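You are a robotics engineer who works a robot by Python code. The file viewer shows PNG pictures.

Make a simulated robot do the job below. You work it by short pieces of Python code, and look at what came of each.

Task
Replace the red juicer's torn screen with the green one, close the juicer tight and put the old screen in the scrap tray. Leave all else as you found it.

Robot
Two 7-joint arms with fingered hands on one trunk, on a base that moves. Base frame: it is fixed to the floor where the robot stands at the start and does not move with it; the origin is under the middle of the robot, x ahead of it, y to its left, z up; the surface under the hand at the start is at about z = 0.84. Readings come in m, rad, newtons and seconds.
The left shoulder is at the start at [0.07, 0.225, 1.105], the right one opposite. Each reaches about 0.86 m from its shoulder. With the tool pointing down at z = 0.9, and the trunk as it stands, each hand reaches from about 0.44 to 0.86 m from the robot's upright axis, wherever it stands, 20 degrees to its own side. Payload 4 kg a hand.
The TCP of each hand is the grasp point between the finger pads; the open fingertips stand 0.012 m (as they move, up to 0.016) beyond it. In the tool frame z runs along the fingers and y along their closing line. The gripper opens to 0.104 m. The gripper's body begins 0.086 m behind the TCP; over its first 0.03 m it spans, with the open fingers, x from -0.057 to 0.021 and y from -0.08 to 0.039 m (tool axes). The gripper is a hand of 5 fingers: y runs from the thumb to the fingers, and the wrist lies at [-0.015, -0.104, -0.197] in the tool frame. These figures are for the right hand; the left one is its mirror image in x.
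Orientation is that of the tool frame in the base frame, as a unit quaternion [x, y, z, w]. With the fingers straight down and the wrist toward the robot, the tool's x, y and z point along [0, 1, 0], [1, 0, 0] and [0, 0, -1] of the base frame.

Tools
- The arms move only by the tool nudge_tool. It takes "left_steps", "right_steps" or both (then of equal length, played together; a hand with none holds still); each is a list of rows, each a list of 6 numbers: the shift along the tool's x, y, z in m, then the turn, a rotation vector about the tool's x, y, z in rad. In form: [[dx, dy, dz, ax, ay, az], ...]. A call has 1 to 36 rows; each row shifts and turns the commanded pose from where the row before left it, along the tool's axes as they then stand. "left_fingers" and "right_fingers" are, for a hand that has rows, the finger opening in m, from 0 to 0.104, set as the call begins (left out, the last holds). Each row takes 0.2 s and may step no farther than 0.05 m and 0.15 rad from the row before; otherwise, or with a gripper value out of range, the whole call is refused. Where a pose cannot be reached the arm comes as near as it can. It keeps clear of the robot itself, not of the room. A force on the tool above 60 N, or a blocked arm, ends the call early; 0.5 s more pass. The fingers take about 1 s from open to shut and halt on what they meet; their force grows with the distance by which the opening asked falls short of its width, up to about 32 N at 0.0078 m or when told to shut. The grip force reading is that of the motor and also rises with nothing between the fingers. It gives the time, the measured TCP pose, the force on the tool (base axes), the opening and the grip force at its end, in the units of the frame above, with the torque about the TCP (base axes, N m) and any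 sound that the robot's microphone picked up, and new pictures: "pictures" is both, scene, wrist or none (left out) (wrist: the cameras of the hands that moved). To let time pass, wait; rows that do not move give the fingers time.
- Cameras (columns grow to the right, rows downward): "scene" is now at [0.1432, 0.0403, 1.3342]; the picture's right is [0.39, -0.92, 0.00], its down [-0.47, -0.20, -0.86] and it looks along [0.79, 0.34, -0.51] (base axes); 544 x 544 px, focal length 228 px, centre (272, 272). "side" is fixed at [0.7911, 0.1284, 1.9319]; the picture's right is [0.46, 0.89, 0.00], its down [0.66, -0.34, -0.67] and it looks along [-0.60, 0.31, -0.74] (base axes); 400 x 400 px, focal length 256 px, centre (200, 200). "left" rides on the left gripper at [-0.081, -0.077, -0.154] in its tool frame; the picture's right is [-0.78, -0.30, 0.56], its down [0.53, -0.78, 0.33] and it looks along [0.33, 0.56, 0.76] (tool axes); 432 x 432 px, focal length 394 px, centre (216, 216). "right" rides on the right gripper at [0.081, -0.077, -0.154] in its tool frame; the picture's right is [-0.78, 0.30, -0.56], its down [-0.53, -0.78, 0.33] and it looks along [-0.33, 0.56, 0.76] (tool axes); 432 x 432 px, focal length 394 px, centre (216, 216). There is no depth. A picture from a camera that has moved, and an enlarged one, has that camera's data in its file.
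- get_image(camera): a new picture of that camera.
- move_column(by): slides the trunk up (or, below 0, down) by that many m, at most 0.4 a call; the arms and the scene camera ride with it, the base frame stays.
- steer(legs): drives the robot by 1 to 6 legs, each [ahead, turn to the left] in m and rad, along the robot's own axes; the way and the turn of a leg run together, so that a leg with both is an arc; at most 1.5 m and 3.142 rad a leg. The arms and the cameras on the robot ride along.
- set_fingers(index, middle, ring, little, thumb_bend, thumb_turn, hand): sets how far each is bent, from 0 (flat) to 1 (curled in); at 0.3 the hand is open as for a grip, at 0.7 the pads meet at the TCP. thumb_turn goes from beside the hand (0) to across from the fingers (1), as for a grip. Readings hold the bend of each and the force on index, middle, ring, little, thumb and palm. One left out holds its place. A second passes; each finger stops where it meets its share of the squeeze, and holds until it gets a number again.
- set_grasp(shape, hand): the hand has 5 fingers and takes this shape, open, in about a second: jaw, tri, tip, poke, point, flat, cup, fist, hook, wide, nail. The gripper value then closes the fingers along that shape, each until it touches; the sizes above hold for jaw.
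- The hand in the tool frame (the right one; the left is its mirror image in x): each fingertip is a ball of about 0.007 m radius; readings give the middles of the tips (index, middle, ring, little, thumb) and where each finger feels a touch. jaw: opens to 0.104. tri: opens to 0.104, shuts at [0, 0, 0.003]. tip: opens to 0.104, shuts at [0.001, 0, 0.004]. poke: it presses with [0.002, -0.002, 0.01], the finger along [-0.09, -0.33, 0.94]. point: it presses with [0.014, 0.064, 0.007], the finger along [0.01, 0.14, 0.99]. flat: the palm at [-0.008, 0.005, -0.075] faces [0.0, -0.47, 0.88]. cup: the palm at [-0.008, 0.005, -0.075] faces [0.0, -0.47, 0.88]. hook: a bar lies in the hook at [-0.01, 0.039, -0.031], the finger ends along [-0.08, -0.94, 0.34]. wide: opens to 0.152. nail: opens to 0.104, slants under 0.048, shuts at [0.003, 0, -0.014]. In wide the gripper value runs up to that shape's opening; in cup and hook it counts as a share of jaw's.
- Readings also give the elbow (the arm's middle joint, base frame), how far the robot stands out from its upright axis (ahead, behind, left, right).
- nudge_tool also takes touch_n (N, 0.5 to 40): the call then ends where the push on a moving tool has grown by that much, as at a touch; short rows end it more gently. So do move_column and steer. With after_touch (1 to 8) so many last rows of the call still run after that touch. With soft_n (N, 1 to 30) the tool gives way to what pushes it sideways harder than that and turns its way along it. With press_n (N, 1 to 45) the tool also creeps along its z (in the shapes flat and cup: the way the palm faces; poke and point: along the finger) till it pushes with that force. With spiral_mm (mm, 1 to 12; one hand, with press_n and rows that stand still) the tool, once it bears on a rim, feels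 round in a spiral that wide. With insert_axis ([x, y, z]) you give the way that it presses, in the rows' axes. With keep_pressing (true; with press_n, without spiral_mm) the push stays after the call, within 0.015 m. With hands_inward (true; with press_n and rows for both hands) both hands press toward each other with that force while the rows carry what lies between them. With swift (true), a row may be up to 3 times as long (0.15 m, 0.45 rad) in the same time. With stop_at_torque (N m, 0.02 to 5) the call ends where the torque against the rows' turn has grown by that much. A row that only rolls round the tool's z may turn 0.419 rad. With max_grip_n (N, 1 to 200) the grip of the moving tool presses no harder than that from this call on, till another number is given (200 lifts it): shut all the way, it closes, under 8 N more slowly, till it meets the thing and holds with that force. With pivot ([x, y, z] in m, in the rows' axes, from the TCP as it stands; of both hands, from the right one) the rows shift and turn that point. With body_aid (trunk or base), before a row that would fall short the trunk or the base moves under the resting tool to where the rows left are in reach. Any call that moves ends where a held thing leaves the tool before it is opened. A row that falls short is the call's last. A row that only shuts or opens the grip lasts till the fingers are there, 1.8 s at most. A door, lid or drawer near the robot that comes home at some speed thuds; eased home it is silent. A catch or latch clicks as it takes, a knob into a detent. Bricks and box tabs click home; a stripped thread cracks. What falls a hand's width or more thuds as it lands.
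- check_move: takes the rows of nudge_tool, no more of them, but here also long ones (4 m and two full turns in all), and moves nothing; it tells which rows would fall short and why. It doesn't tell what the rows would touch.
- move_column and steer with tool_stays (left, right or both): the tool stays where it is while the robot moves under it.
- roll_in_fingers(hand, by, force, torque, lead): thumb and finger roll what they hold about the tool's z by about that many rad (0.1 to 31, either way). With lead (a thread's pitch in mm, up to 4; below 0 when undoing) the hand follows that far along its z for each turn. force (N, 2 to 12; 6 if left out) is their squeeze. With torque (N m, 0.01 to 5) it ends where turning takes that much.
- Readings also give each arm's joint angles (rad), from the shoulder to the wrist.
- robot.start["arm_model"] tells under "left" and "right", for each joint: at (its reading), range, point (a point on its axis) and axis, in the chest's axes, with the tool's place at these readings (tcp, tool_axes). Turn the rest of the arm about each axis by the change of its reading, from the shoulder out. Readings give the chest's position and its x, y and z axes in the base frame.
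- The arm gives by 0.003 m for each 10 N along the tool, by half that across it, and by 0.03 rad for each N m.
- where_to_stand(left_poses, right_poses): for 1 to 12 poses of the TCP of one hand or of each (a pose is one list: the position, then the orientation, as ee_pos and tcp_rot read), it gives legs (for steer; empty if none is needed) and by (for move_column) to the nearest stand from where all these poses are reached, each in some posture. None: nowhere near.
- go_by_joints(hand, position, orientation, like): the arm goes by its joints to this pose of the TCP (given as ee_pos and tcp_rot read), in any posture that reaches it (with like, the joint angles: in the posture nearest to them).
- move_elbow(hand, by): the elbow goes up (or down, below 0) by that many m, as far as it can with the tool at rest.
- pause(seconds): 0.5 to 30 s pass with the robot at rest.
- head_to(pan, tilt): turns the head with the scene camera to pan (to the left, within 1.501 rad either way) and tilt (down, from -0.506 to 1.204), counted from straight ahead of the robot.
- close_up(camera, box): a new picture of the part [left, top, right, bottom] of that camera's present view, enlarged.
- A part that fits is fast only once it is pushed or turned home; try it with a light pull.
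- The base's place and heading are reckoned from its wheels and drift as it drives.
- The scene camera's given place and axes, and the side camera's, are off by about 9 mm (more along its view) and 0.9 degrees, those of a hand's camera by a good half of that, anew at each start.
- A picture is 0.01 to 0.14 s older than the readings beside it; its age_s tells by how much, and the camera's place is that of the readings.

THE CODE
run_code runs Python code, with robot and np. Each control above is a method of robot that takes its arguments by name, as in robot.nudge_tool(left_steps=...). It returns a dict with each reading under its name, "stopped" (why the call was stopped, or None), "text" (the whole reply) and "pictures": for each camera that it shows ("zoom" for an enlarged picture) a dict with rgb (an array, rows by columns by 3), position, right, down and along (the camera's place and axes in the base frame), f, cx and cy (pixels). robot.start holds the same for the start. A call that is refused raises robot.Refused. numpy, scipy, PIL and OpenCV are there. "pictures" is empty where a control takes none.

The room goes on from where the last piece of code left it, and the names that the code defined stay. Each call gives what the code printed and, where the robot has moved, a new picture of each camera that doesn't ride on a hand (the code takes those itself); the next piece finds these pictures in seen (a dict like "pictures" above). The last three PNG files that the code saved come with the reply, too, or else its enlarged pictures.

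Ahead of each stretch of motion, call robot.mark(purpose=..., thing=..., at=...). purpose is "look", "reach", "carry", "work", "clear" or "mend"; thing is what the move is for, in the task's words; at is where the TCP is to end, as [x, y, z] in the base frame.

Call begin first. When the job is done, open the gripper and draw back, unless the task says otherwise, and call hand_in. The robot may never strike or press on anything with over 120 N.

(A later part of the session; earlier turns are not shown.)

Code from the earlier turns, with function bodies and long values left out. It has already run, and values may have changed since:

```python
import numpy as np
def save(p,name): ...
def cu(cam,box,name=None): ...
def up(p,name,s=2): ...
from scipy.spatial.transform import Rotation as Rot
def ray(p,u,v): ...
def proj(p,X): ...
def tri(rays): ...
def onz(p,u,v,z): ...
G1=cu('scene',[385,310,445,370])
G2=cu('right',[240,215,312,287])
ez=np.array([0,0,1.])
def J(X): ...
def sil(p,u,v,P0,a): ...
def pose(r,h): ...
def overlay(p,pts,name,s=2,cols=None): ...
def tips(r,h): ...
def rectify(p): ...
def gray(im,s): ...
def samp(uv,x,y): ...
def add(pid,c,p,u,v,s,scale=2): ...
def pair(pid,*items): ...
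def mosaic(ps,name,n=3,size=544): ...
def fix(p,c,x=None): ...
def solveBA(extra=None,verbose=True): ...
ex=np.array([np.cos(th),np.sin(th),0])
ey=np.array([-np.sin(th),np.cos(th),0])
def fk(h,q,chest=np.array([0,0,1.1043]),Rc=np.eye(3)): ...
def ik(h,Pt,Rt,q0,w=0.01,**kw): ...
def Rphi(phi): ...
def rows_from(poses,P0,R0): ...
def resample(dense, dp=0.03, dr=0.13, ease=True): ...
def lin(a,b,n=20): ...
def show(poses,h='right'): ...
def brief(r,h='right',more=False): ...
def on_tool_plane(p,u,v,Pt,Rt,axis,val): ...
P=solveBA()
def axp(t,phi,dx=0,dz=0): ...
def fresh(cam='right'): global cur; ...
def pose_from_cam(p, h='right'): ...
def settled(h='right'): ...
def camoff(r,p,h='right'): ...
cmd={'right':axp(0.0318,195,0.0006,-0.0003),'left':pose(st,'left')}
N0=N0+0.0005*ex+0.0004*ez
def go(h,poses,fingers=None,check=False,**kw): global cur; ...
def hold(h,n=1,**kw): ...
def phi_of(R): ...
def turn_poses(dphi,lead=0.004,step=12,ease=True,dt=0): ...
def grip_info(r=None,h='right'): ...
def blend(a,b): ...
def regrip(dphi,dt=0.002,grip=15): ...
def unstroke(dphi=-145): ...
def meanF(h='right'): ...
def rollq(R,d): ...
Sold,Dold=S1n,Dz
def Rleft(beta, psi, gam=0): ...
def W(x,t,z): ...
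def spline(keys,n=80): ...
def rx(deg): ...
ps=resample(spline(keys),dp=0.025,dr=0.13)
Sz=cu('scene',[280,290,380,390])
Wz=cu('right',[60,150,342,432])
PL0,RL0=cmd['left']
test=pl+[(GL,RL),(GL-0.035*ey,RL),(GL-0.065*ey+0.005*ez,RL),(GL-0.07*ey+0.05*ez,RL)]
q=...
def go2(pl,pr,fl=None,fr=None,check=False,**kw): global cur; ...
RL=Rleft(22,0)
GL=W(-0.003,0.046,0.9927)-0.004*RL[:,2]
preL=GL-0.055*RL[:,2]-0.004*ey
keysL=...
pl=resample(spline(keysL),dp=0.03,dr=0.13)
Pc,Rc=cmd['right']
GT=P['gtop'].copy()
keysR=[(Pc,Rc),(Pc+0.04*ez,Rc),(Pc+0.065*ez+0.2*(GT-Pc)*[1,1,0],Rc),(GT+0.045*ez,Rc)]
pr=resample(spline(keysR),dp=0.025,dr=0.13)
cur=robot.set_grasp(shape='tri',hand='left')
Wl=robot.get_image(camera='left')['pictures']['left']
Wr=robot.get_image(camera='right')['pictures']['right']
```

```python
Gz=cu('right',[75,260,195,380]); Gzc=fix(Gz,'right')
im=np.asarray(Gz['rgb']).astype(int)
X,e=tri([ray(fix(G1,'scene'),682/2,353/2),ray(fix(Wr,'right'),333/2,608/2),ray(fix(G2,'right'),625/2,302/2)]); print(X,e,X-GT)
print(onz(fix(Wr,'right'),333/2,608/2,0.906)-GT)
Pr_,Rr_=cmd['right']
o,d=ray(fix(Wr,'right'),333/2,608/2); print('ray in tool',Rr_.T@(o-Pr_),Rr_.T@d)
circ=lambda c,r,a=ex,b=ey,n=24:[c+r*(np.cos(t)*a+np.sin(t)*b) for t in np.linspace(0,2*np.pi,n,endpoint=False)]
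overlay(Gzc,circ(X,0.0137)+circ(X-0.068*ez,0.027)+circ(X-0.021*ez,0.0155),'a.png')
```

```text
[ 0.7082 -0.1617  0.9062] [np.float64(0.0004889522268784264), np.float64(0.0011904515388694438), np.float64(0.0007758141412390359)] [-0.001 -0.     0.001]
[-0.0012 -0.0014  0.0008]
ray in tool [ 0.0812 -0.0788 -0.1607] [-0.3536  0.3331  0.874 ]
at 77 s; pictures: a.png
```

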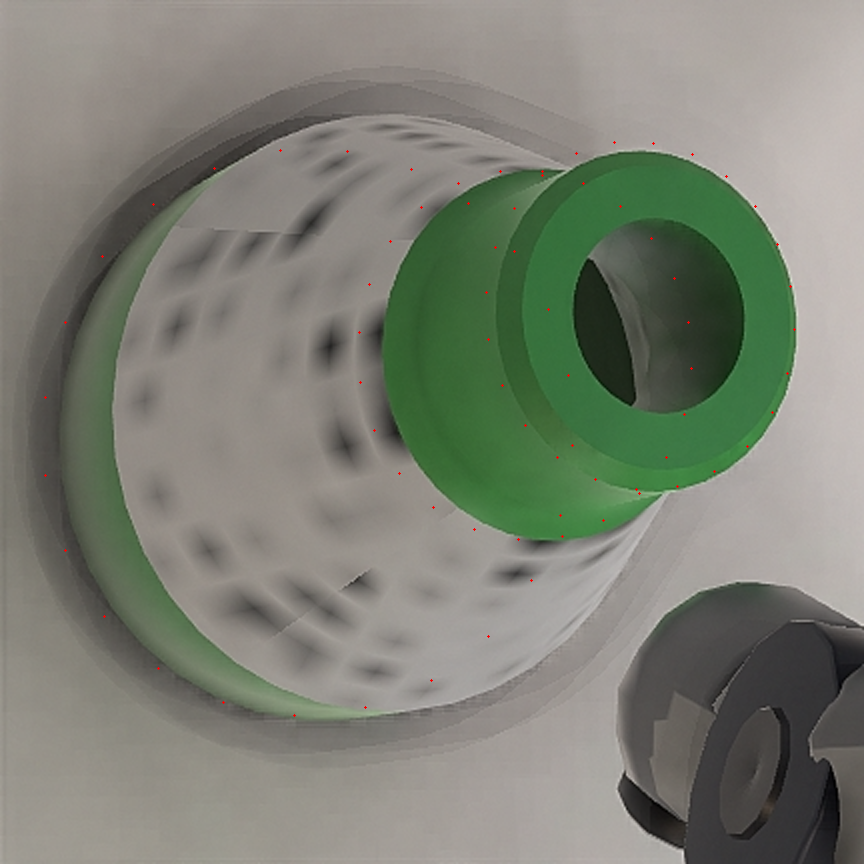

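```python
GT=np.array([0.708,-0.1625,0.9062])
GL=W(-0.002,0.046,0.9927)-0.004*RL[:,2]
pl=resample(lin(cmd['left'],(GL,RL)),dp=0.013); pr=resample(lin(cmd['right'],(GT-0.0055*ez,Rr_)),dp=0.0105); print(len(pl),len(pr))
go2(pl,pr,fl=0.046,fr=0.044)
print(J(np.array(cur['left_elbow'])))
if not cur['stopped'] and np.linalg.norm(cur['left_wrist_force'])<3 and np.linalg.norm(cur['right_wrist_force'])<3:
    go2([cmd['left']],[cmd['right']],fl=0.0,fr=0.0,max_grip_n=14); grip_info(h='left'); grip_info()
Wl=cu('left',[140,170,320,350]); Wr=cu('right',[130,190,310,370]); Dz=cu('side',[145,250,225,330])
mosaic([Wl,Wr,Dz],'a.png',n=3,size=640)
```

```text
7 7
left t 78.6 stop None | J [-0.0022  0.0448  0.9953] F_J [ 0.4  1.  -0.5] M_J [ 0.01 -0.03  0.01] w 0.0465 g 0.1 ff [0.1, 0.1, 0.1, 0.1, 0.0, 0.0]
    ["left joints allow a turn about the tool's z of: [3.142, -0.524]", "right joints allow a turn about the tool's z of: [1.222, -0.698]"]
right t 78.6 stop None | J [ 0.1229 -0.4289  0.9017] F_J [-0.1  0.7 -0.2] M_J [ 0.    0.01 -0.02] w 0.0441 g 0.0 ff [0.0, 0.0, 0.1, 0.0, 0.0, 0.1]
    ["left joints allow a turn about the tool's z of: [3.142, -0.524]", "right joints allow a turn about the tool's z of: [1.222, -0.698]"]
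[-0.1176  0.2771  1.2937]
left t 80.5 stop None | J [-0.0012  0.0459  0.9979] F_J [1.  0.4 0.1] M_J [-0.01  0.   -0.03] w 0.0243 g 13.4 ff [7.6, 5.6, 0.0, 0.1, 12.2, 0.0]
    ["left joints allow a turn about the tool's z of: [3.142, -0.524]", "right joints allow a turn about the tool's z of: [1.222, -0.698]"]
right t 80.5 stop None | J [ 0.123  -0.4289  0.9018] F_J [0.2 1.2 0.6] M_J [-0.02 -0.03  0.01] w 0.0177 g 14.5 ff [5.7, 5.3, 0.0, 0.1, 12.4, 0.0]
    ["left joints allow a turn about the tool's z of: [3.142, -0.524]", "right joints allow a turn about the tool's z of: [1.222, -0.698]"]
   phi 360.0 ['left_mean force: [0.32, -0.11, 0.25]', 'left_touch: [[-0.0083, 0.0106, 0.003], [0.0111, 0.0153, 0.0072], -, -, [-0.0011, -0.0132, 0.0033]]']
   phi 90.5 ['right_mean force: [-0.02, 0.06, 0.22]', 'right_touch: [[0.0065, 0.0101, 0.0038], [-0.007, 0.0088, 0.0042], -, -, [-0.0006, -0.014, 0.0027]]']
at 80 s; pictures: scene, side, a.png
```

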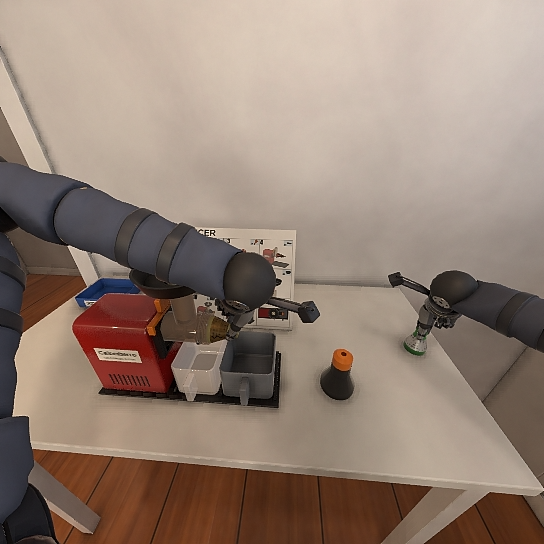

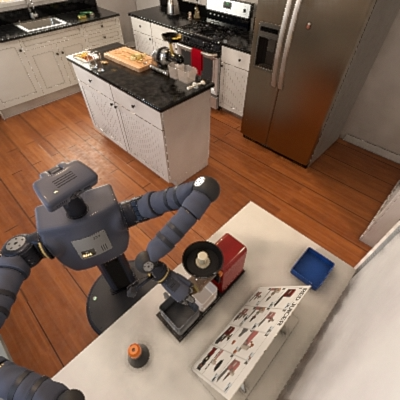

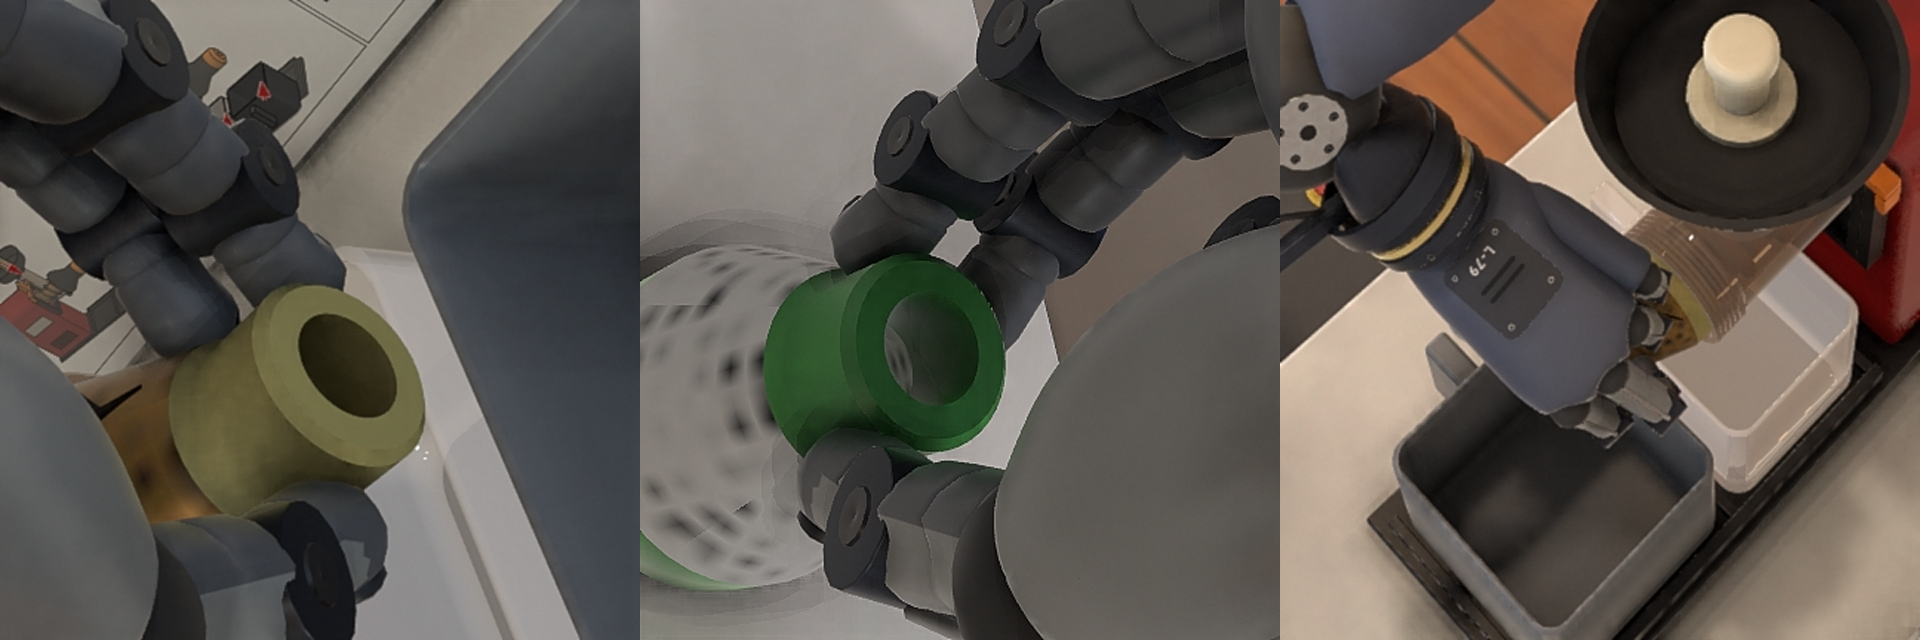

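```python
robot.mark(purpose='work',thing='torn screen (pull off the auger)',at=(GL-0.06*ey).tolist())
go('left',[(GL-d*ey,RL) for d in np.arange(0.005,0.0601,0.005)],touch_n=9); grip_info(h='left'); brief(cur,'left',True)
Wl=robot.get_image(camera='left')['pictures']['left']; Sz=cu('scene',[175,280,285,390]); Dz=cu('side',[145,250,225,330])
mosaic([Wl,Sz,Dz],'a.png',n=3,size=640)
```

```text
left t 83.3 stop None | J [-0.0017 -0.0141  0.9962] F_J [ 0.4 -0.1  1. ] M_J [-0.04 -0.01 -0.03] w 0.0233 g 13.6 ff [7.4, 4.7, 0.0, 0.0, 12.2, 0.0]
    ["left joints allow a turn about the tool's z of: [2.618, -0.175]"]
   phi 359.9 ['left_touch: [[-0.0078, 0.0112, 0.003], [0.0105, 0.0149, 0.0057], -, -, [-0.0009, -0.0141, 0.0027]]']
left t 83.3 stop None | J [-0.0017 -0.0141  0.9962] F_J [ 0.4 -0.1  1. ] M_J [-0.04 -0.01 -0.03] w 0.0233 g 13.6 ff [7.4, 4.7, 0.0, 0.0, 12.2, 0.0]
    ["left joints allow a turn about the tool's z of: [2.618, -0.175]"]
    q [-0.934, 2.559, 1.154, 2.152, 1.414, -1.716, 1.639] tips [[-0.0089, 0.0158, 0.0039], [0.009, 0.0193, 0.0035], [0.0248, -0.0053, -0.0647], [0.0375, -0.0058, -0.0703], [-0.0001, -0.0193, 0.0016]] chest [0.0007, 0.0005, 1.1065] base [0.0019, -0.0043, -0.002]
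at 83 s; pictures: scene, side, a.png
```

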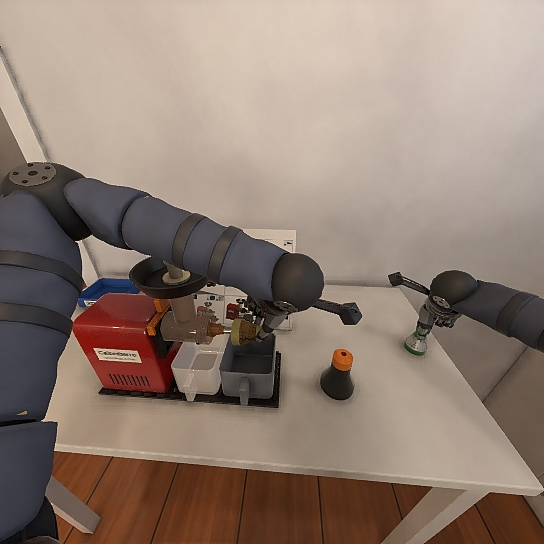

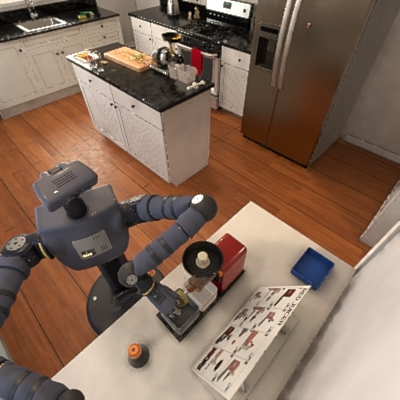

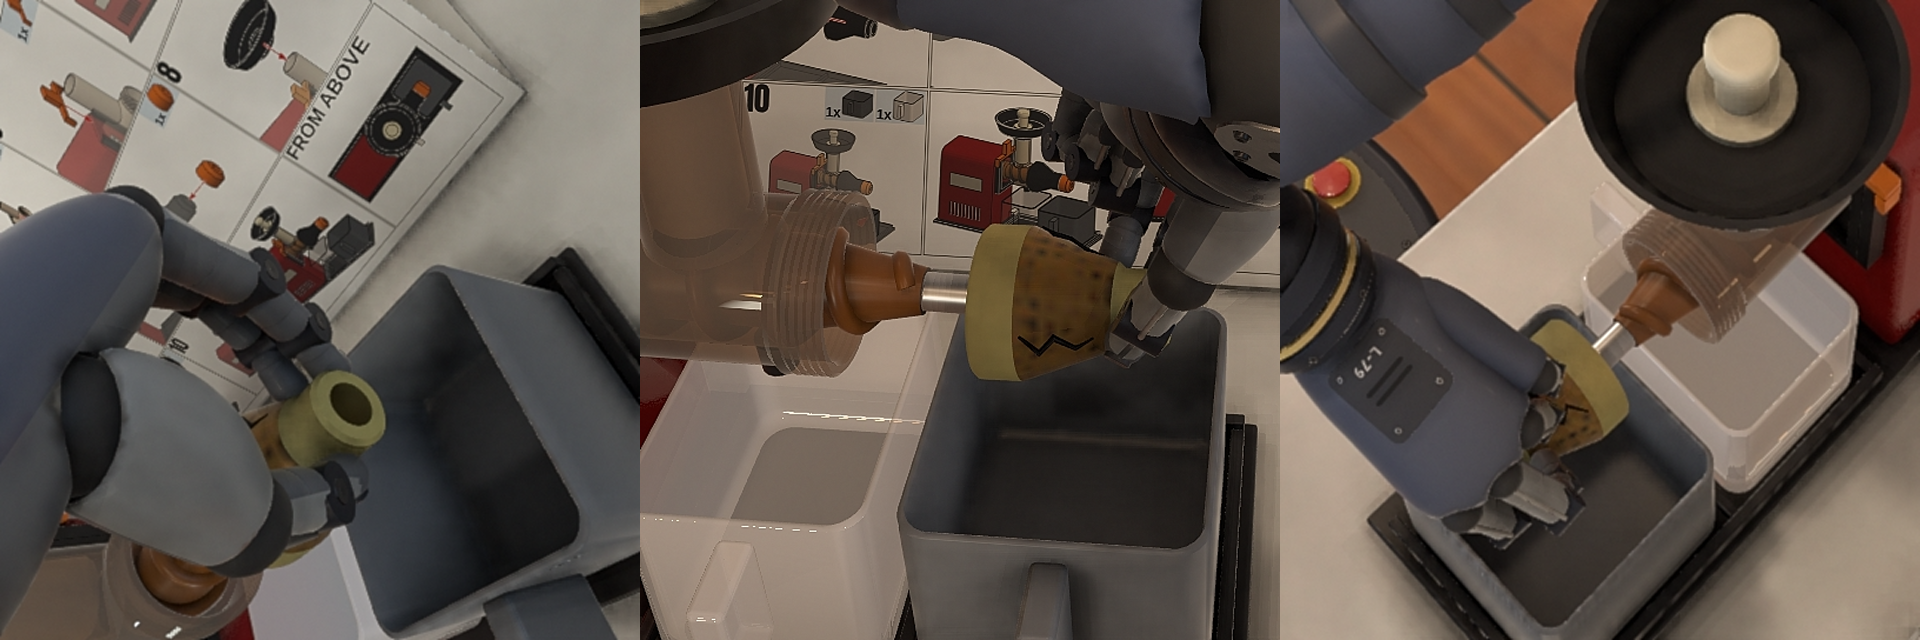

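```python
Pl,Rl=cmd['left']
keysL=[(Pl,Rl),(Pl-0.011*ey+0.006*ez,Rleft(20,0)),(W(-0.004,-0.024,1.06),Rleft(16,0)),(W(-0.012,-0.005,1.19),Rleft(12,0)),(W(-0.02,0.10,1.25),Rleft(10,0,5)),(W(0.0,0.33,1.22),Rleft(10,0,15))]
pl=resample(spline(keysL),dp=0.03,dr=0.12)
pl=[(Pl-0.005*ey+0.001*ez,Rleft(21.3,0)),keysL[1]]+resample(spline(keysL[1:]),dp=0.03,dr=0.12)
Pc,Rc=cmd['right']
Rin=Rphi(50); v=Rot.from_matrix(Rin@Rc.T).as_rotvec()
part=lambda f: Rot.from_rotvec(f*v).as_matrix()@Rc
keysR=[(Pc,Rc),(Pc+0.04*ez,Rc),(W(0.10,-0.37,1.02),part(0.25)),(W(0.04,-0.22,1.07),part(0.7)),(W(0,-0.10,1.04),part(0.97)),(W(-0.001,-0.042,0.9935),Rin)]
pr=resample(spline(keysR),dp=0.025,dr=0.12); print(len(pl),len(pr))
s_ax=np.array([np.cos(np.radians(22)),0,np.sin(np.radians(22))])
for (a,A),(b,B) in zip(pl+[pl[-1]]*10,pr):
    camL=a+A@[-.081,-.077,-.154]; camR=b+B@[.081,-.077,-.154]
    print('L',np.round(J(a),3),'base',np.round(J(a+A@(0.057*s_ax+[0,0,0.004])),3),'| R',np.round(J(b),3),'base',np.round(J(b+B@[0,0,.063]),3),'cams',round(np.linalg.norm(camL-camR),2))
go2(pl,pr,check=True)
```

```text
23 23
L [-0.002 -0.02   0.997] base [-0.002  0.038  0.993] | R [ 0.124 -0.429  0.913] base [ 0.124 -0.429  0.85 ] cams 0.26
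L [-0.002 -0.026  1.002] base [-0.002  0.032  0.997] | R [ 0.124 -0.429  0.936] base [ 0.124 -0.429  0.873] cams 0.25
L [-0.002 -0.026  1.016] base [-0.002  0.032  1.009] | R [ 0.123 -0.426  0.96 ] base [ 0.123 -0.425  0.897] cams 0.25
L [-0.003 -0.025  1.044] base [-0.003  0.033  1.035] | R [ 0.119 -0.415  0.98 ] base [ 0.118 -0.409  0.918] cams 0.26
L [-0.004 -0.023  1.071] base [-0.004  0.034  1.061] | R [ 0.112 -0.4    0.997] base [ 0.111 -0.387  0.936] cams 0.26
L [-0.006 -0.021  1.098] base [-0.006  0.036  1.087] | R [ 0.105 -0.383  1.012] base [ 0.103 -0.363  0.952] cams 0.26
L [-0.007 -0.018  1.126] base [-0.007  0.039  1.114] | R [ 0.097 -0.364  1.024] base [ 0.095 -0.338  0.967] cams 0.27
L [-0.009 -0.014  1.153] base [-0.009  0.043  1.14 ] | R [ 0.089 -0.344  1.035] base [ 0.087 -0.312  0.981] cams 0.27
L [-0.011 -0.008  1.18 ] base [-0.011  0.049  1.166] | R [ 0.081 -0.324  1.045] base [ 0.078 -0.287  0.994] cams 0.28
L [-0.014  0.004  1.204] base [-0.014  0.061  1.19 ] | R [ 0.073 -0.304  1.053] base [ 0.07  -0.262  1.006] cams 0.29
L [-0.016  0.024  1.222] base [-0.015  0.081  1.207] | R [ 0.064 -0.283  1.06 ] base [ 0.061 -0.236  1.018] cams 0.31
L [-0.018  0.048  1.236] base [-0.016  0.105  1.22 ] | R [ 0.056 -0.261  1.066] base [ 0.053 -0.211  1.028] cams 0.33
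L [-0.02   0.074  1.246] base [-0.016  0.13   1.23 ] | R [ 0.047 -0.239  1.069] base [ 0.044 -0.185  1.036] cams 0.35
L [-0.02   0.101  1.25 ] base [-0.015  0.157  1.234] | R [ 0.039 -0.217  1.07 ] base [ 0.036 -0.16   1.042] cams 0.37
L [-0.02   0.128  1.25 ] base [-0.014  0.184  1.234] | R [ 0.03  -0.195  1.068] base [ 0.028 -0.136  1.046] cams 0.4
L [-0.019  0.156  1.249] base [-0.012  0.212  1.233] | R [ 0.021 -0.173  1.064] base [ 0.019 -0.112  1.047] cams 0.42
L [-0.017  0.183  1.248] base [-0.009  0.239  1.232] | R [ 0.013 -0.151  1.058] base [ 0.012 -0.089  1.047] cams 0.44
L [-0.015  0.21   1.246] base [-0.006  0.266  1.23 ] | R [ 0.006 -0.13   1.051] base [ 0.005 -0.067  1.044] cams 0.46
L [-0.013  0.238  1.243] base [-0.003  0.293  1.227] | R [ 0.001 -0.108  1.043] base [ 0.001 -0.045  1.039] cams 0.47
L [-0.01   0.264  1.238] base [0.002 0.32  1.222] | R [-0.001 -0.087  1.033] base [-0.001 -0.024  1.031] cams 0.49
L [-0.006  0.291  1.232] base [0.006 0.346 1.216] | R [-0.002 -0.068  1.018] base [-0.002 -0.005  1.017] cams 0.5
L [-0.002  0.317  1.224] base [0.011 0.372 1.208] | R [-0.001 -0.051  1.002] base [-0.001  0.012  1.002] cams 0.52
L [-0.    0.33  1.22] base [0.014 0.385 1.204] | R [-0.001 -0.042  0.994] base [-0.001  0.021  0.994] cams 0.52
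every row is in reach
left fingertips at the last pose, as now bent (base frame): [[0.364, 0.512, 1.214], [0.367, 0.529, 1.217], [0.345, 0.532, 1.289], [0.344, 0.543, 1.296], [0.328, 0.517, 1.219]]
right fingertips at the last pose, as now bent (base frame): [[0.479, 0.173, 0.988], [0.465, 0.168, 0.976], [0.466, 0.094, 0.98], [0.458, 0.087, 0.973], [0.453, 0.163, 1.007]]
at 83 s; pictures: scene, side
```

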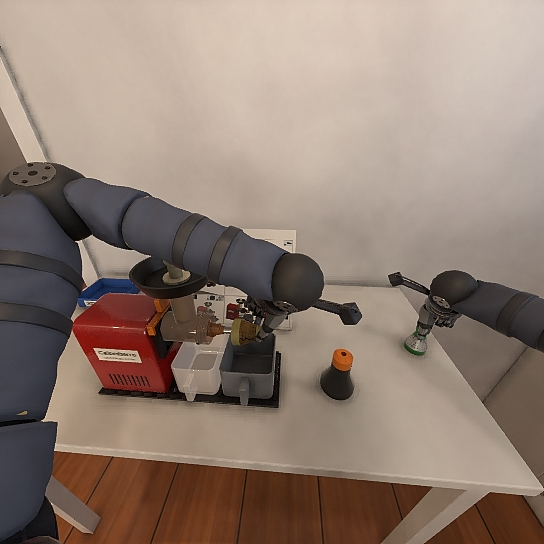

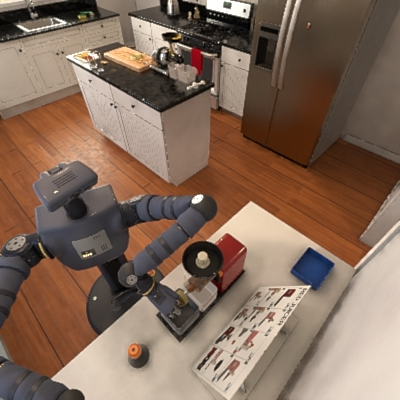

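```python
robot.mark(purpose='carry',thing='green screen to the auger (right hand), torn screen out of the way (left hand)',at=W(-0.001,0.0385,0.993).tolist())
go2(pl,pr); grip_info(); grip_info(h='left')
Sz=cu('scene',[180,280,290,390]); Dz=cu('side',[145,262,212,329]); Wz=cu('right',[60,190,300,430])
up(Sz,'a.png'); up(Dz,'b.png'); up(Wz,'c.png')
```

```text
left t 88.3 stop None | J [0.0014 0.333  1.219 ] F_J [0.4 0.2 0.4] M_J [0.   0.04 0.02] w 0.0211 g 14.0 ff [7.5, 4.5, 0.1, 0.0, 12.2, 0.0]
    ["left joints allow a turn about the tool's z of: [1.571, -2.094]", "right joints allow a turn about the tool's z of: [6.283, -3.491]"]
right t 88.3 stop None | J [-0.0009 -0.0419  0.9935] F_J [ 0.5  0.6 -0.8] M_J [0. 0. 0.] w 0.0177 g 14.4 ff [7.9, 7.7, 0.0, 0.0, 13.8, 0.0]
    ["left joints allow a turn about the tool's z of: [1.571, -2.094]", "right joints allow a turn about the tool's z of: [6.283, -3.491]"]
   phi 50.4 ['right_touch: [[0.0061, 0.0105, 0.0039], [-0.0056, 0.0092, 0.0035], -, -, [-0.0005, -0.0142, 0.0023]]']
   phi 57.2 ['left_touch: [[-0.0087, 0.0107, 0.0035], [0.0106, 0.0149, 0.007], -, -, [-0.0007, -0.0143, 0.0044]]']
at 88 s; pictures: scene, side, a.png, b.png, c.png
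```

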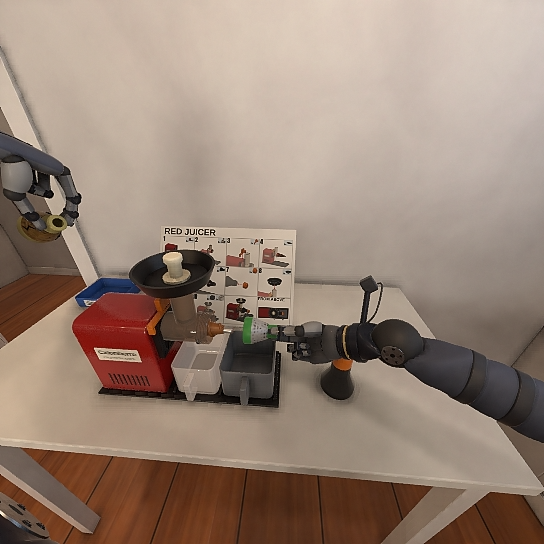

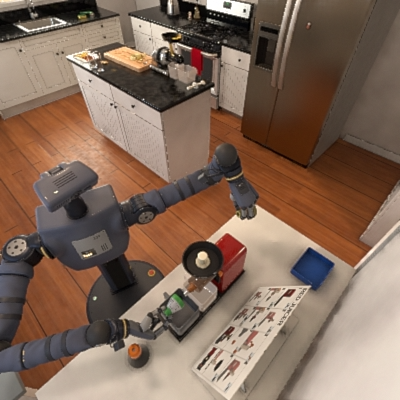

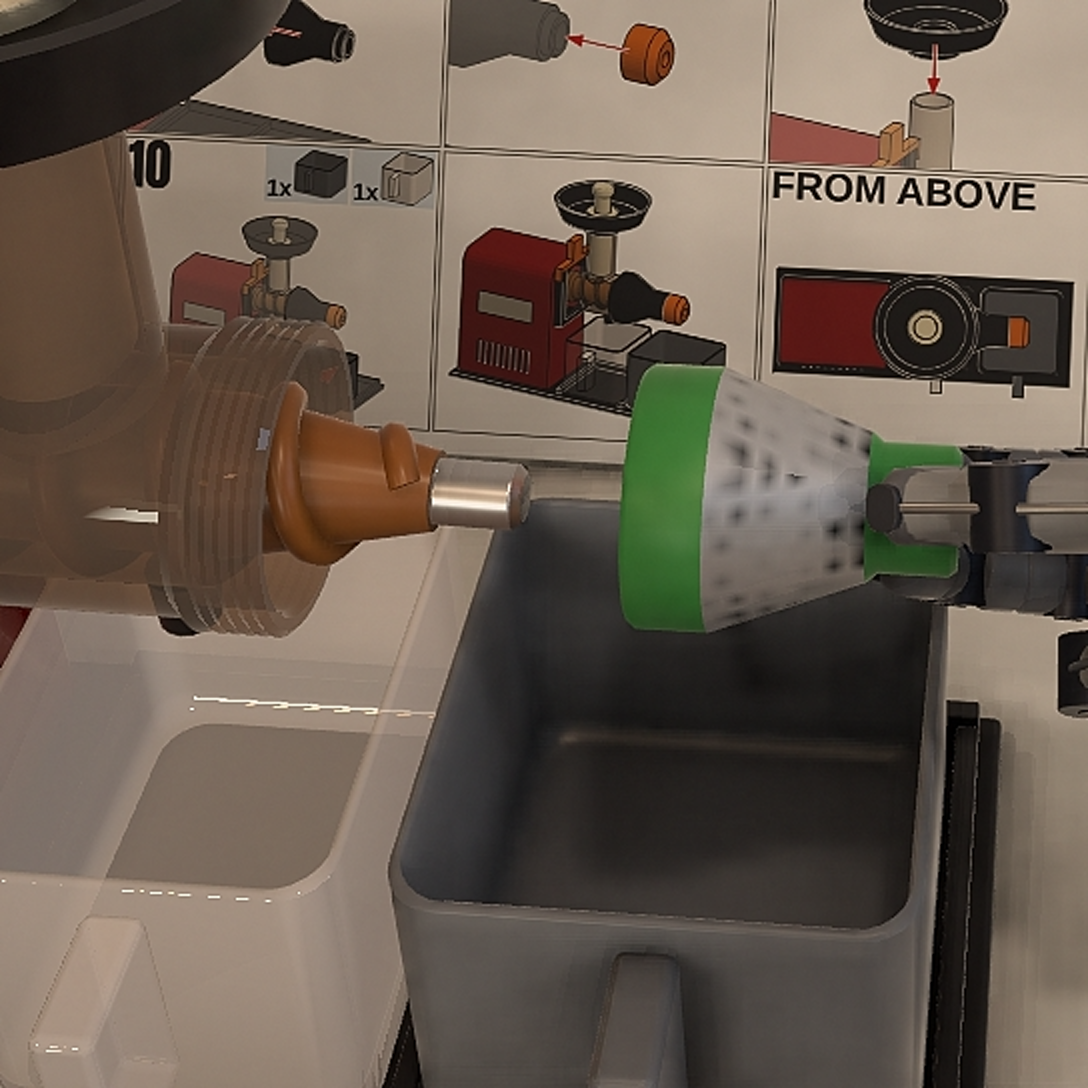

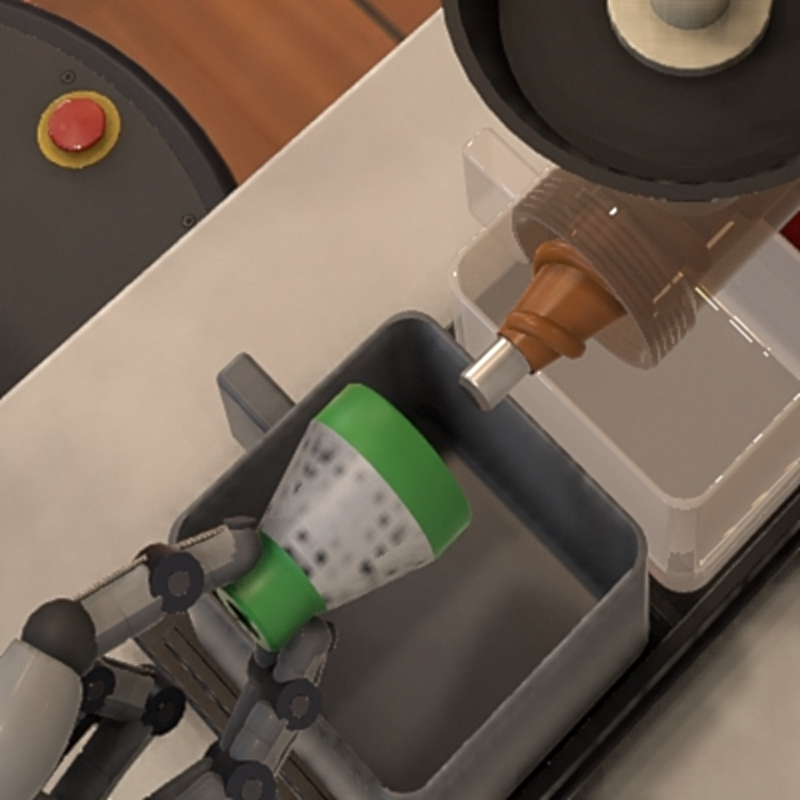

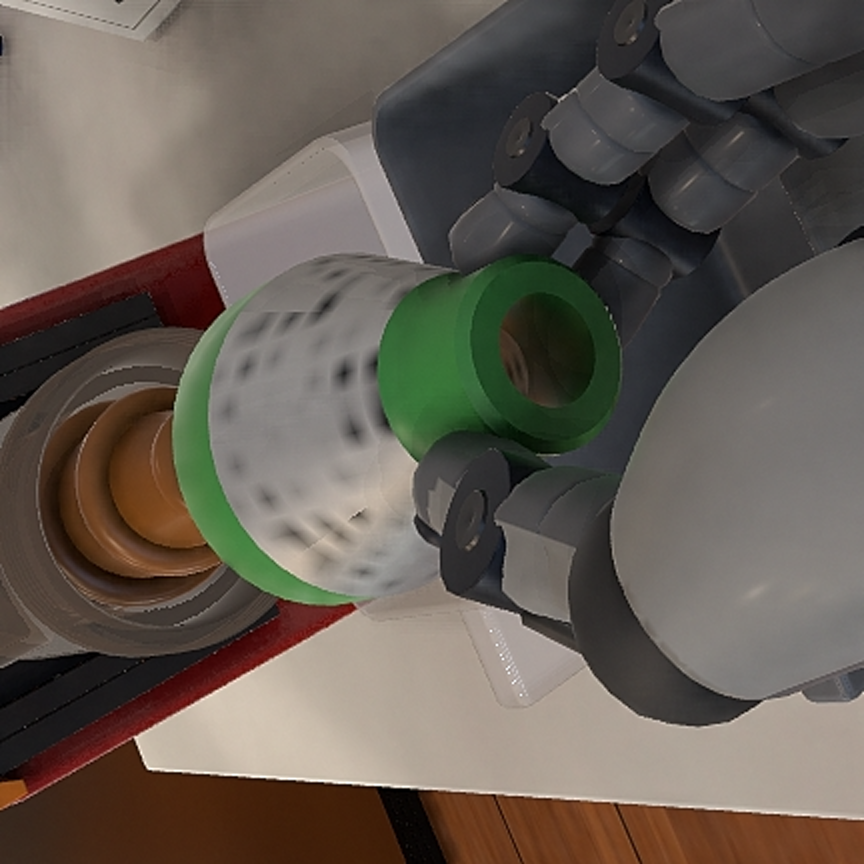

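```python
def centre(Sc,Dc,s1,s2,d1,d2,k=2):
    A=[];b=[];ts=[];rs=[]
    for p,a_,b_ in((Sc,s1,s2),(Dc,d1,d2)):
        ns=[];os_=[]
        for u,v in(a_,b_):
            o,d=ray(p,u/k,v/k); n=np.cross(d,ey); n/=np.linalg.norm(n); ns.append(n); os_.append((o-N0)@n); ts.append(sil(p,u/k,v/k,N0,ey)[0])
        n=(ns[0]+ns[1])/2; A.append([n@ex,n@ez]); b.append(np.mean(os_)); rs.append(abs(os_[0]-os_[1])/2)
    c=np.linalg.solve(A,b); return np.round([c[0],np.mean(ts),c[1]+N0[2]],4),np.round(rs,4)
Sc,Dc=fix(Sz,'scene'),fix(Dz,'side')
print('pin tip',centre(Sc,Dc,(520,463),(515,528),(461,376),(490,407)))
print('pin root',centre(Sc,Dc,(443,457),(437,524),(501,337),(531,370)))
print('drum end',centre(Sc,Dc,(312,321),(280,637),(514,208),(652,367)))
print('drum root',centre(Sc,Dc,(235,318),(203,634),(555,168),(694,326)))
print('ring',centre(Sc,Dc,(655,364),(635,628),(356,383),(470,516)))
print('ring2',centre(Sc,Dc,(722,367),(708,632),(318,417),(435,556)))
print('neck',centre(Sc,Dc,(950,446),(945,577),(222,585),(277,650)))
print('old ring',centre(fix(Sold,'scene'),fix(Dold,'side'),(415,371),(385,609),(510,238),(628,369)))
print('old neck',centre(fix(Sold,'scene'),fix(Dold,'side'),(615,446),(608,568),(420,385),(480,453)))
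print(J(cmd['right'][0]))
Wc=fix(Wz,'right')
overlay(Wc,circ(W(-0.0015,0.093,0.9925),0.031,ex,ez,48)+circ(W(-0.0015,0.093,0.9925),0.028,ex,ez,48)+circ(W(-0.001,0.021,0.993),0.027,ex,ez,48),'a.png')
```

```text
pin tip (array([-0.0019,  0.0462,  0.9921]), array([0.0067, 0.0064]))
pin root (array([-0.0016,  0.063 ,  0.992 ]), array([0.0069, 0.0067]))
drum end (array([-0.0014,  0.093 ,  0.9936]), array([0.0329, 0.0322]))
drum root (array([-0.0015,  0.1106,  0.9933]), array([0.0329, 0.0325]))
ring (array([-0.002 ,  0.0196,  0.9947]), array([0.0272, 0.0259]))
ring2 (array([-0.0017,  0.0045,  0.9946]), array([0.0272, 0.0266]))
neck (array([-0.0005, -0.0457,  0.9933]), array([0.0134, 0.0121]))
old ring (array([-0.0012,  0.0853,  0.9922]), array([0.027 , 0.0269]))
old neck (array([-0.0018,  0.035 ,  0.9908]), array([0.0137, 0.0135]))
[-0.001  -0.042   0.9935]
at 88 s; pictures: a.png
```

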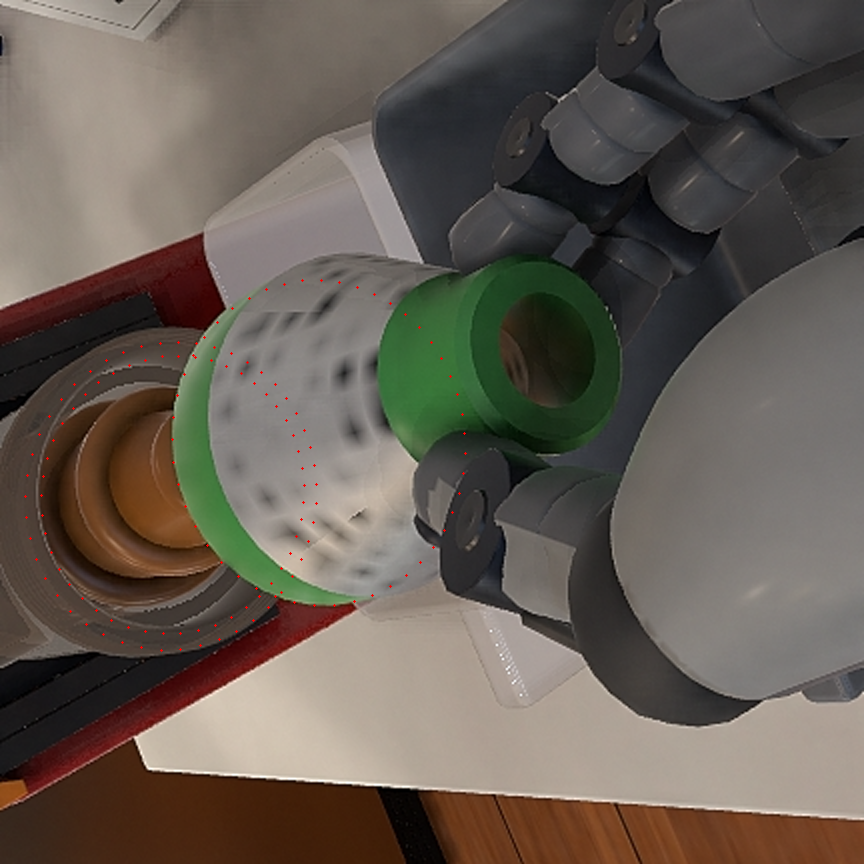

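```python
Rg=Rot.from_rotvec(-np.radians(1.0)*ez).as_matrix()@Rin
robot.mark(purpose='work',thing='green screen (push onto the auger)',at=W(-0.0018,0.039,0.9923).tolist())
ps=[(W(-0.0014,-0.034,0.9928),Rin),(W(-0.0018,-0.018,0.9923),Rg),(W(-0.0018,0.0,0.9923),Rg),(W(-0.0018,0.014,0.9923),Rg),(W(-0.0018,0.022,0.9923),Rg)]
go('right',ps)
go('right',[(W(-0.0018,t,0.9923),Rg) for t in np.arange(0.025,0.0461,0.003)],touch_n=4); grip_info()
Sz=cu('scene',[170,275,290,395]); Dz=cu('side',[145,262,212,329]); Wz=cu('right',[60,190,300,430])
mosaic([Sz,blend(Sold,Sz)],'a.png',n=2,size=900); mosaic([Dz,blend(Dold,Dz)],'b.png',n=2,size=800); up(Wz,'c.png')
```

```text
right t 89.7 stop None | J [-0.0009  0.0222  0.9912] F_J [ 0.4  0.5 -0.9] M_J [ 0.01 -0.   -0.03] w 0.0174 g 13.7 ff [7.8, 7.8, 0.0, 0.1, 13.6, 0.0]
    ["right joints allow a turn about the tool's z of: [6.283, -3.491]"]
right t 91.6 stop None | J [-0.0008  0.0457  0.991 ] F_J [ 0.5 -0.6 -1.1] M_J [-0.    0.02  0.  ] w 0.0174 g 14.3 ff [7.7, 8.0, 0.1, 0.1, 13.6, 0.0]
    ["right joints allow a turn about the tool's z of: [6.283, -3.491]"]
   phi 50.3 ['right_touch: [[0.0061, 0.0107, 0.0038], [-0.0055, 0.0094, 0.0044], -, -, [-0.0009, -0.0139, 0.0011]]']
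at 92 s; pictures: scene, side, a.png, b.png, c.png
```

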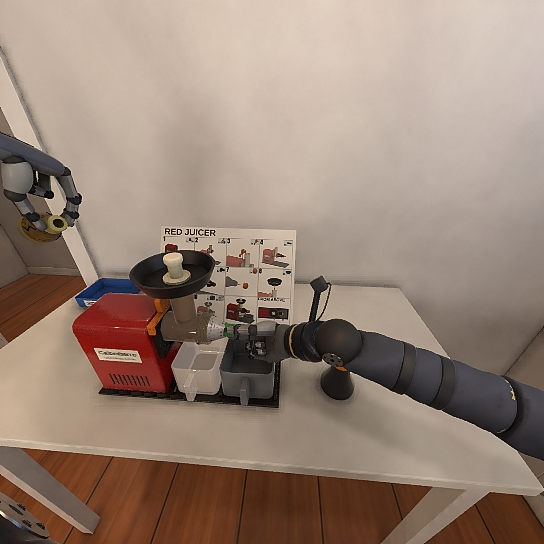

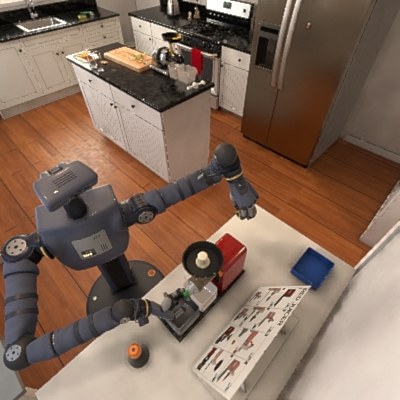

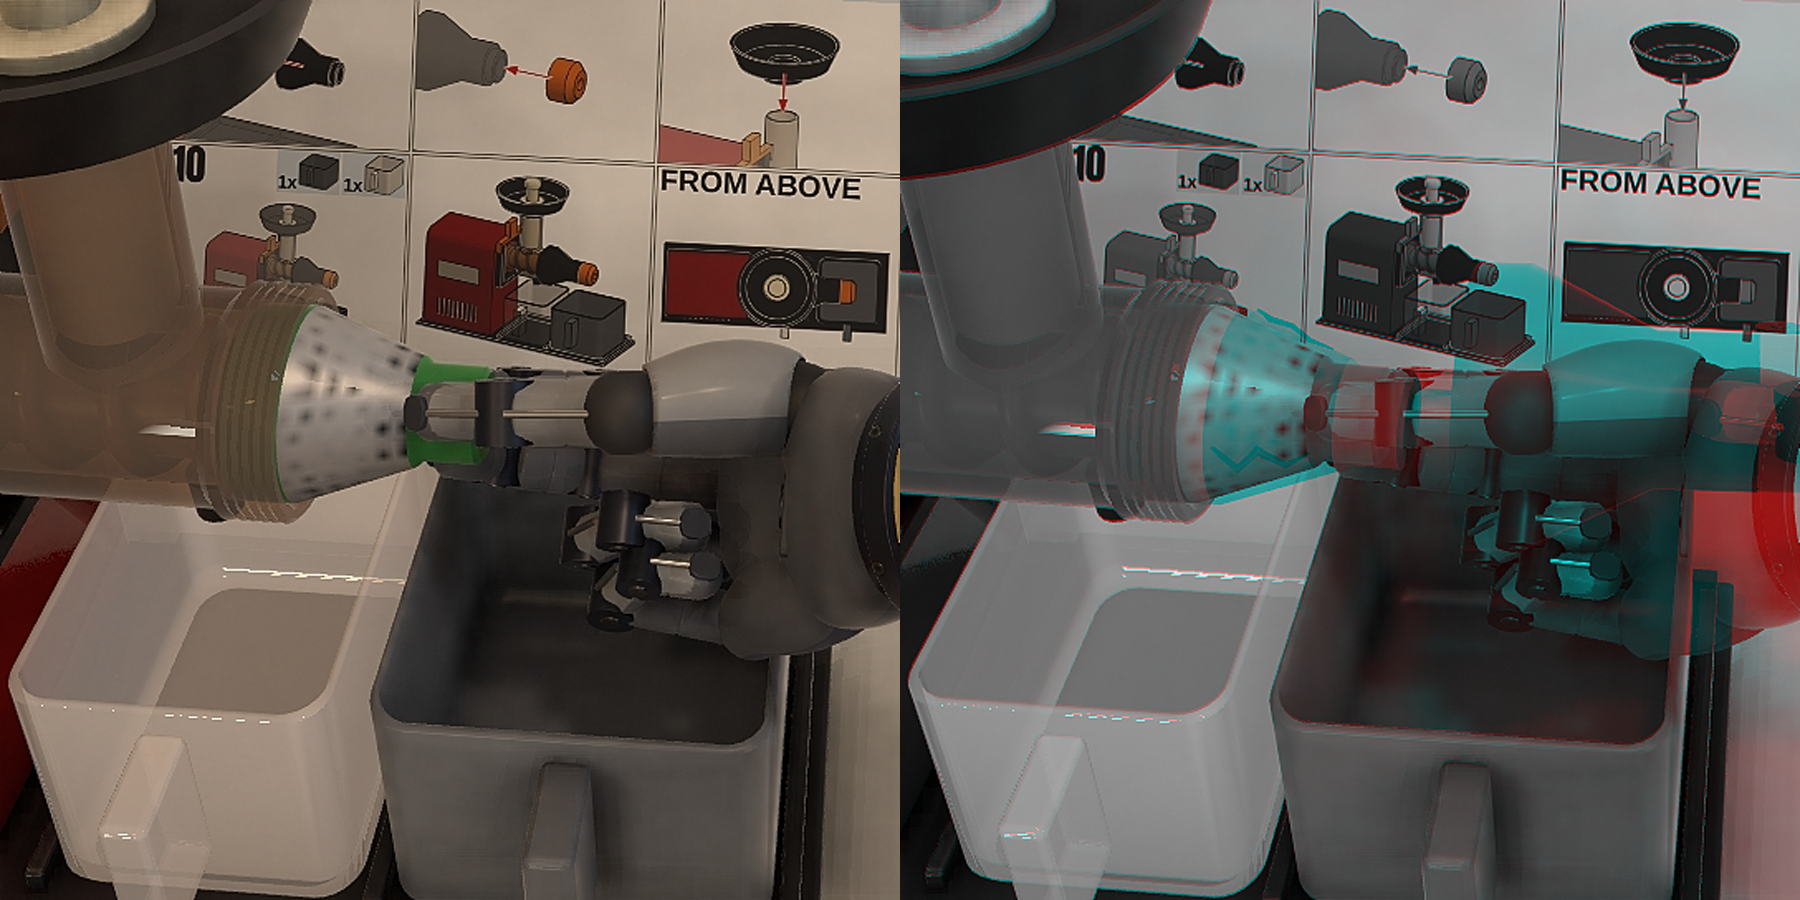

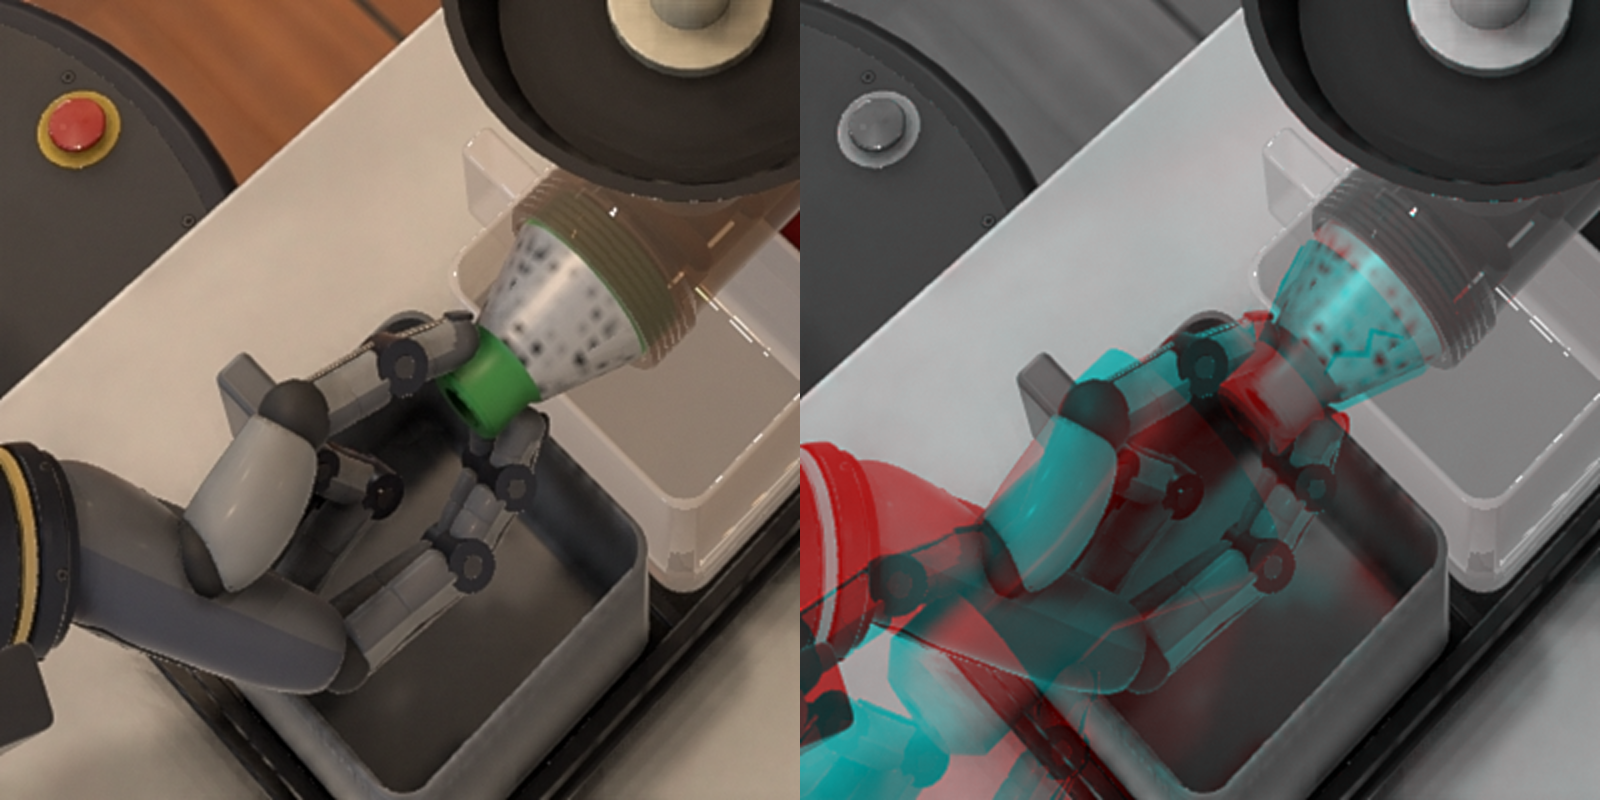

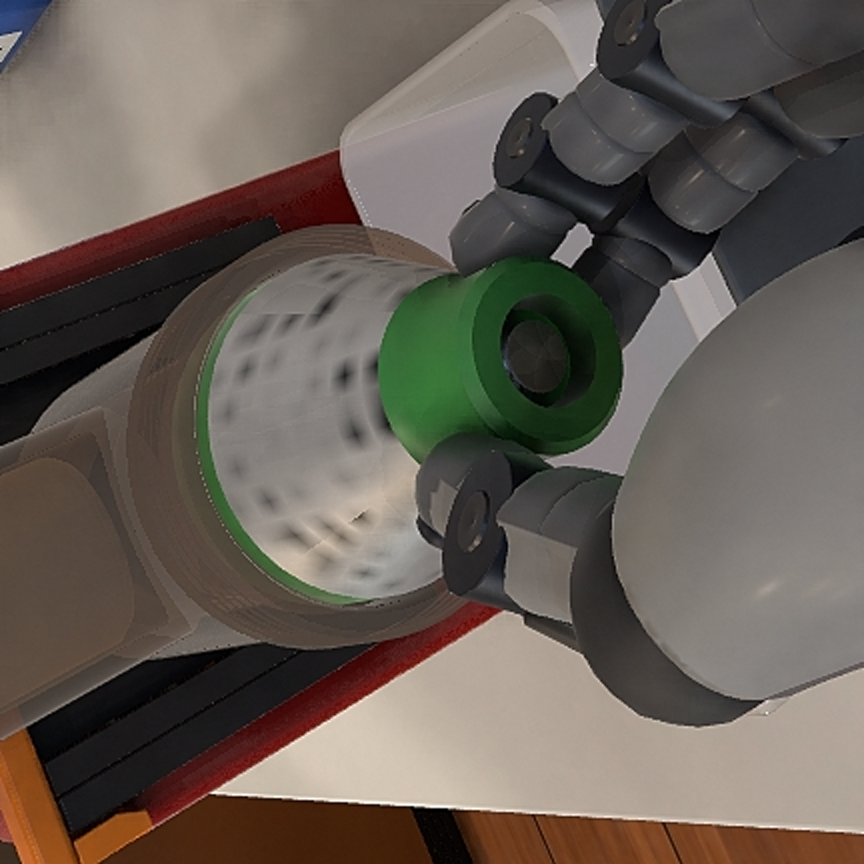

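```python
go('right',[(W(-0.0018,t,0.9923),Rg) for t in np.arange(0.0475,0.0561,0.0015)],touch_n=5); grip_info()
Sz=cu('scene',[170,275,290,395]); Dz=cu('side',[145,262,212,329]); Wz=cu('right',[60,190,300,430])
mosaic([Sz,Dz,Wz],'a.png',n=3,size=640)
```

```text
right t 93.3 stop stopped in row 6 (right hand): the force on the tool changed by as much as was asked; the commanded pose now lies on the row's line, as far along as the tool got | J [-0.0006  0.0477  0.9915] F_J [-0.6 -1.6  0.2] M_J [ 0.03  0.02 -0.01] w 0.0177 g 14.2 ff [7.9, 7.9, 0.0, 0.0, 14.1, 0.0]
    ["right joints allow a turn about the tool's z of: [6.283, -3.491]", "stopped in row 6 (right hand): the force on the tool changed by as much as was asked; the commanded pose now lies on the row's line, as far along as the tool got"]
   phi 50.4 ['right_touch: [[0.0056, 0.0115, 0.0039], [-0.0062, 0.0088, 0.0042], -, -, [-0.0006, -0.0139, 0.0027]]']
at 93 s; pictures: scene, side, a.png
```

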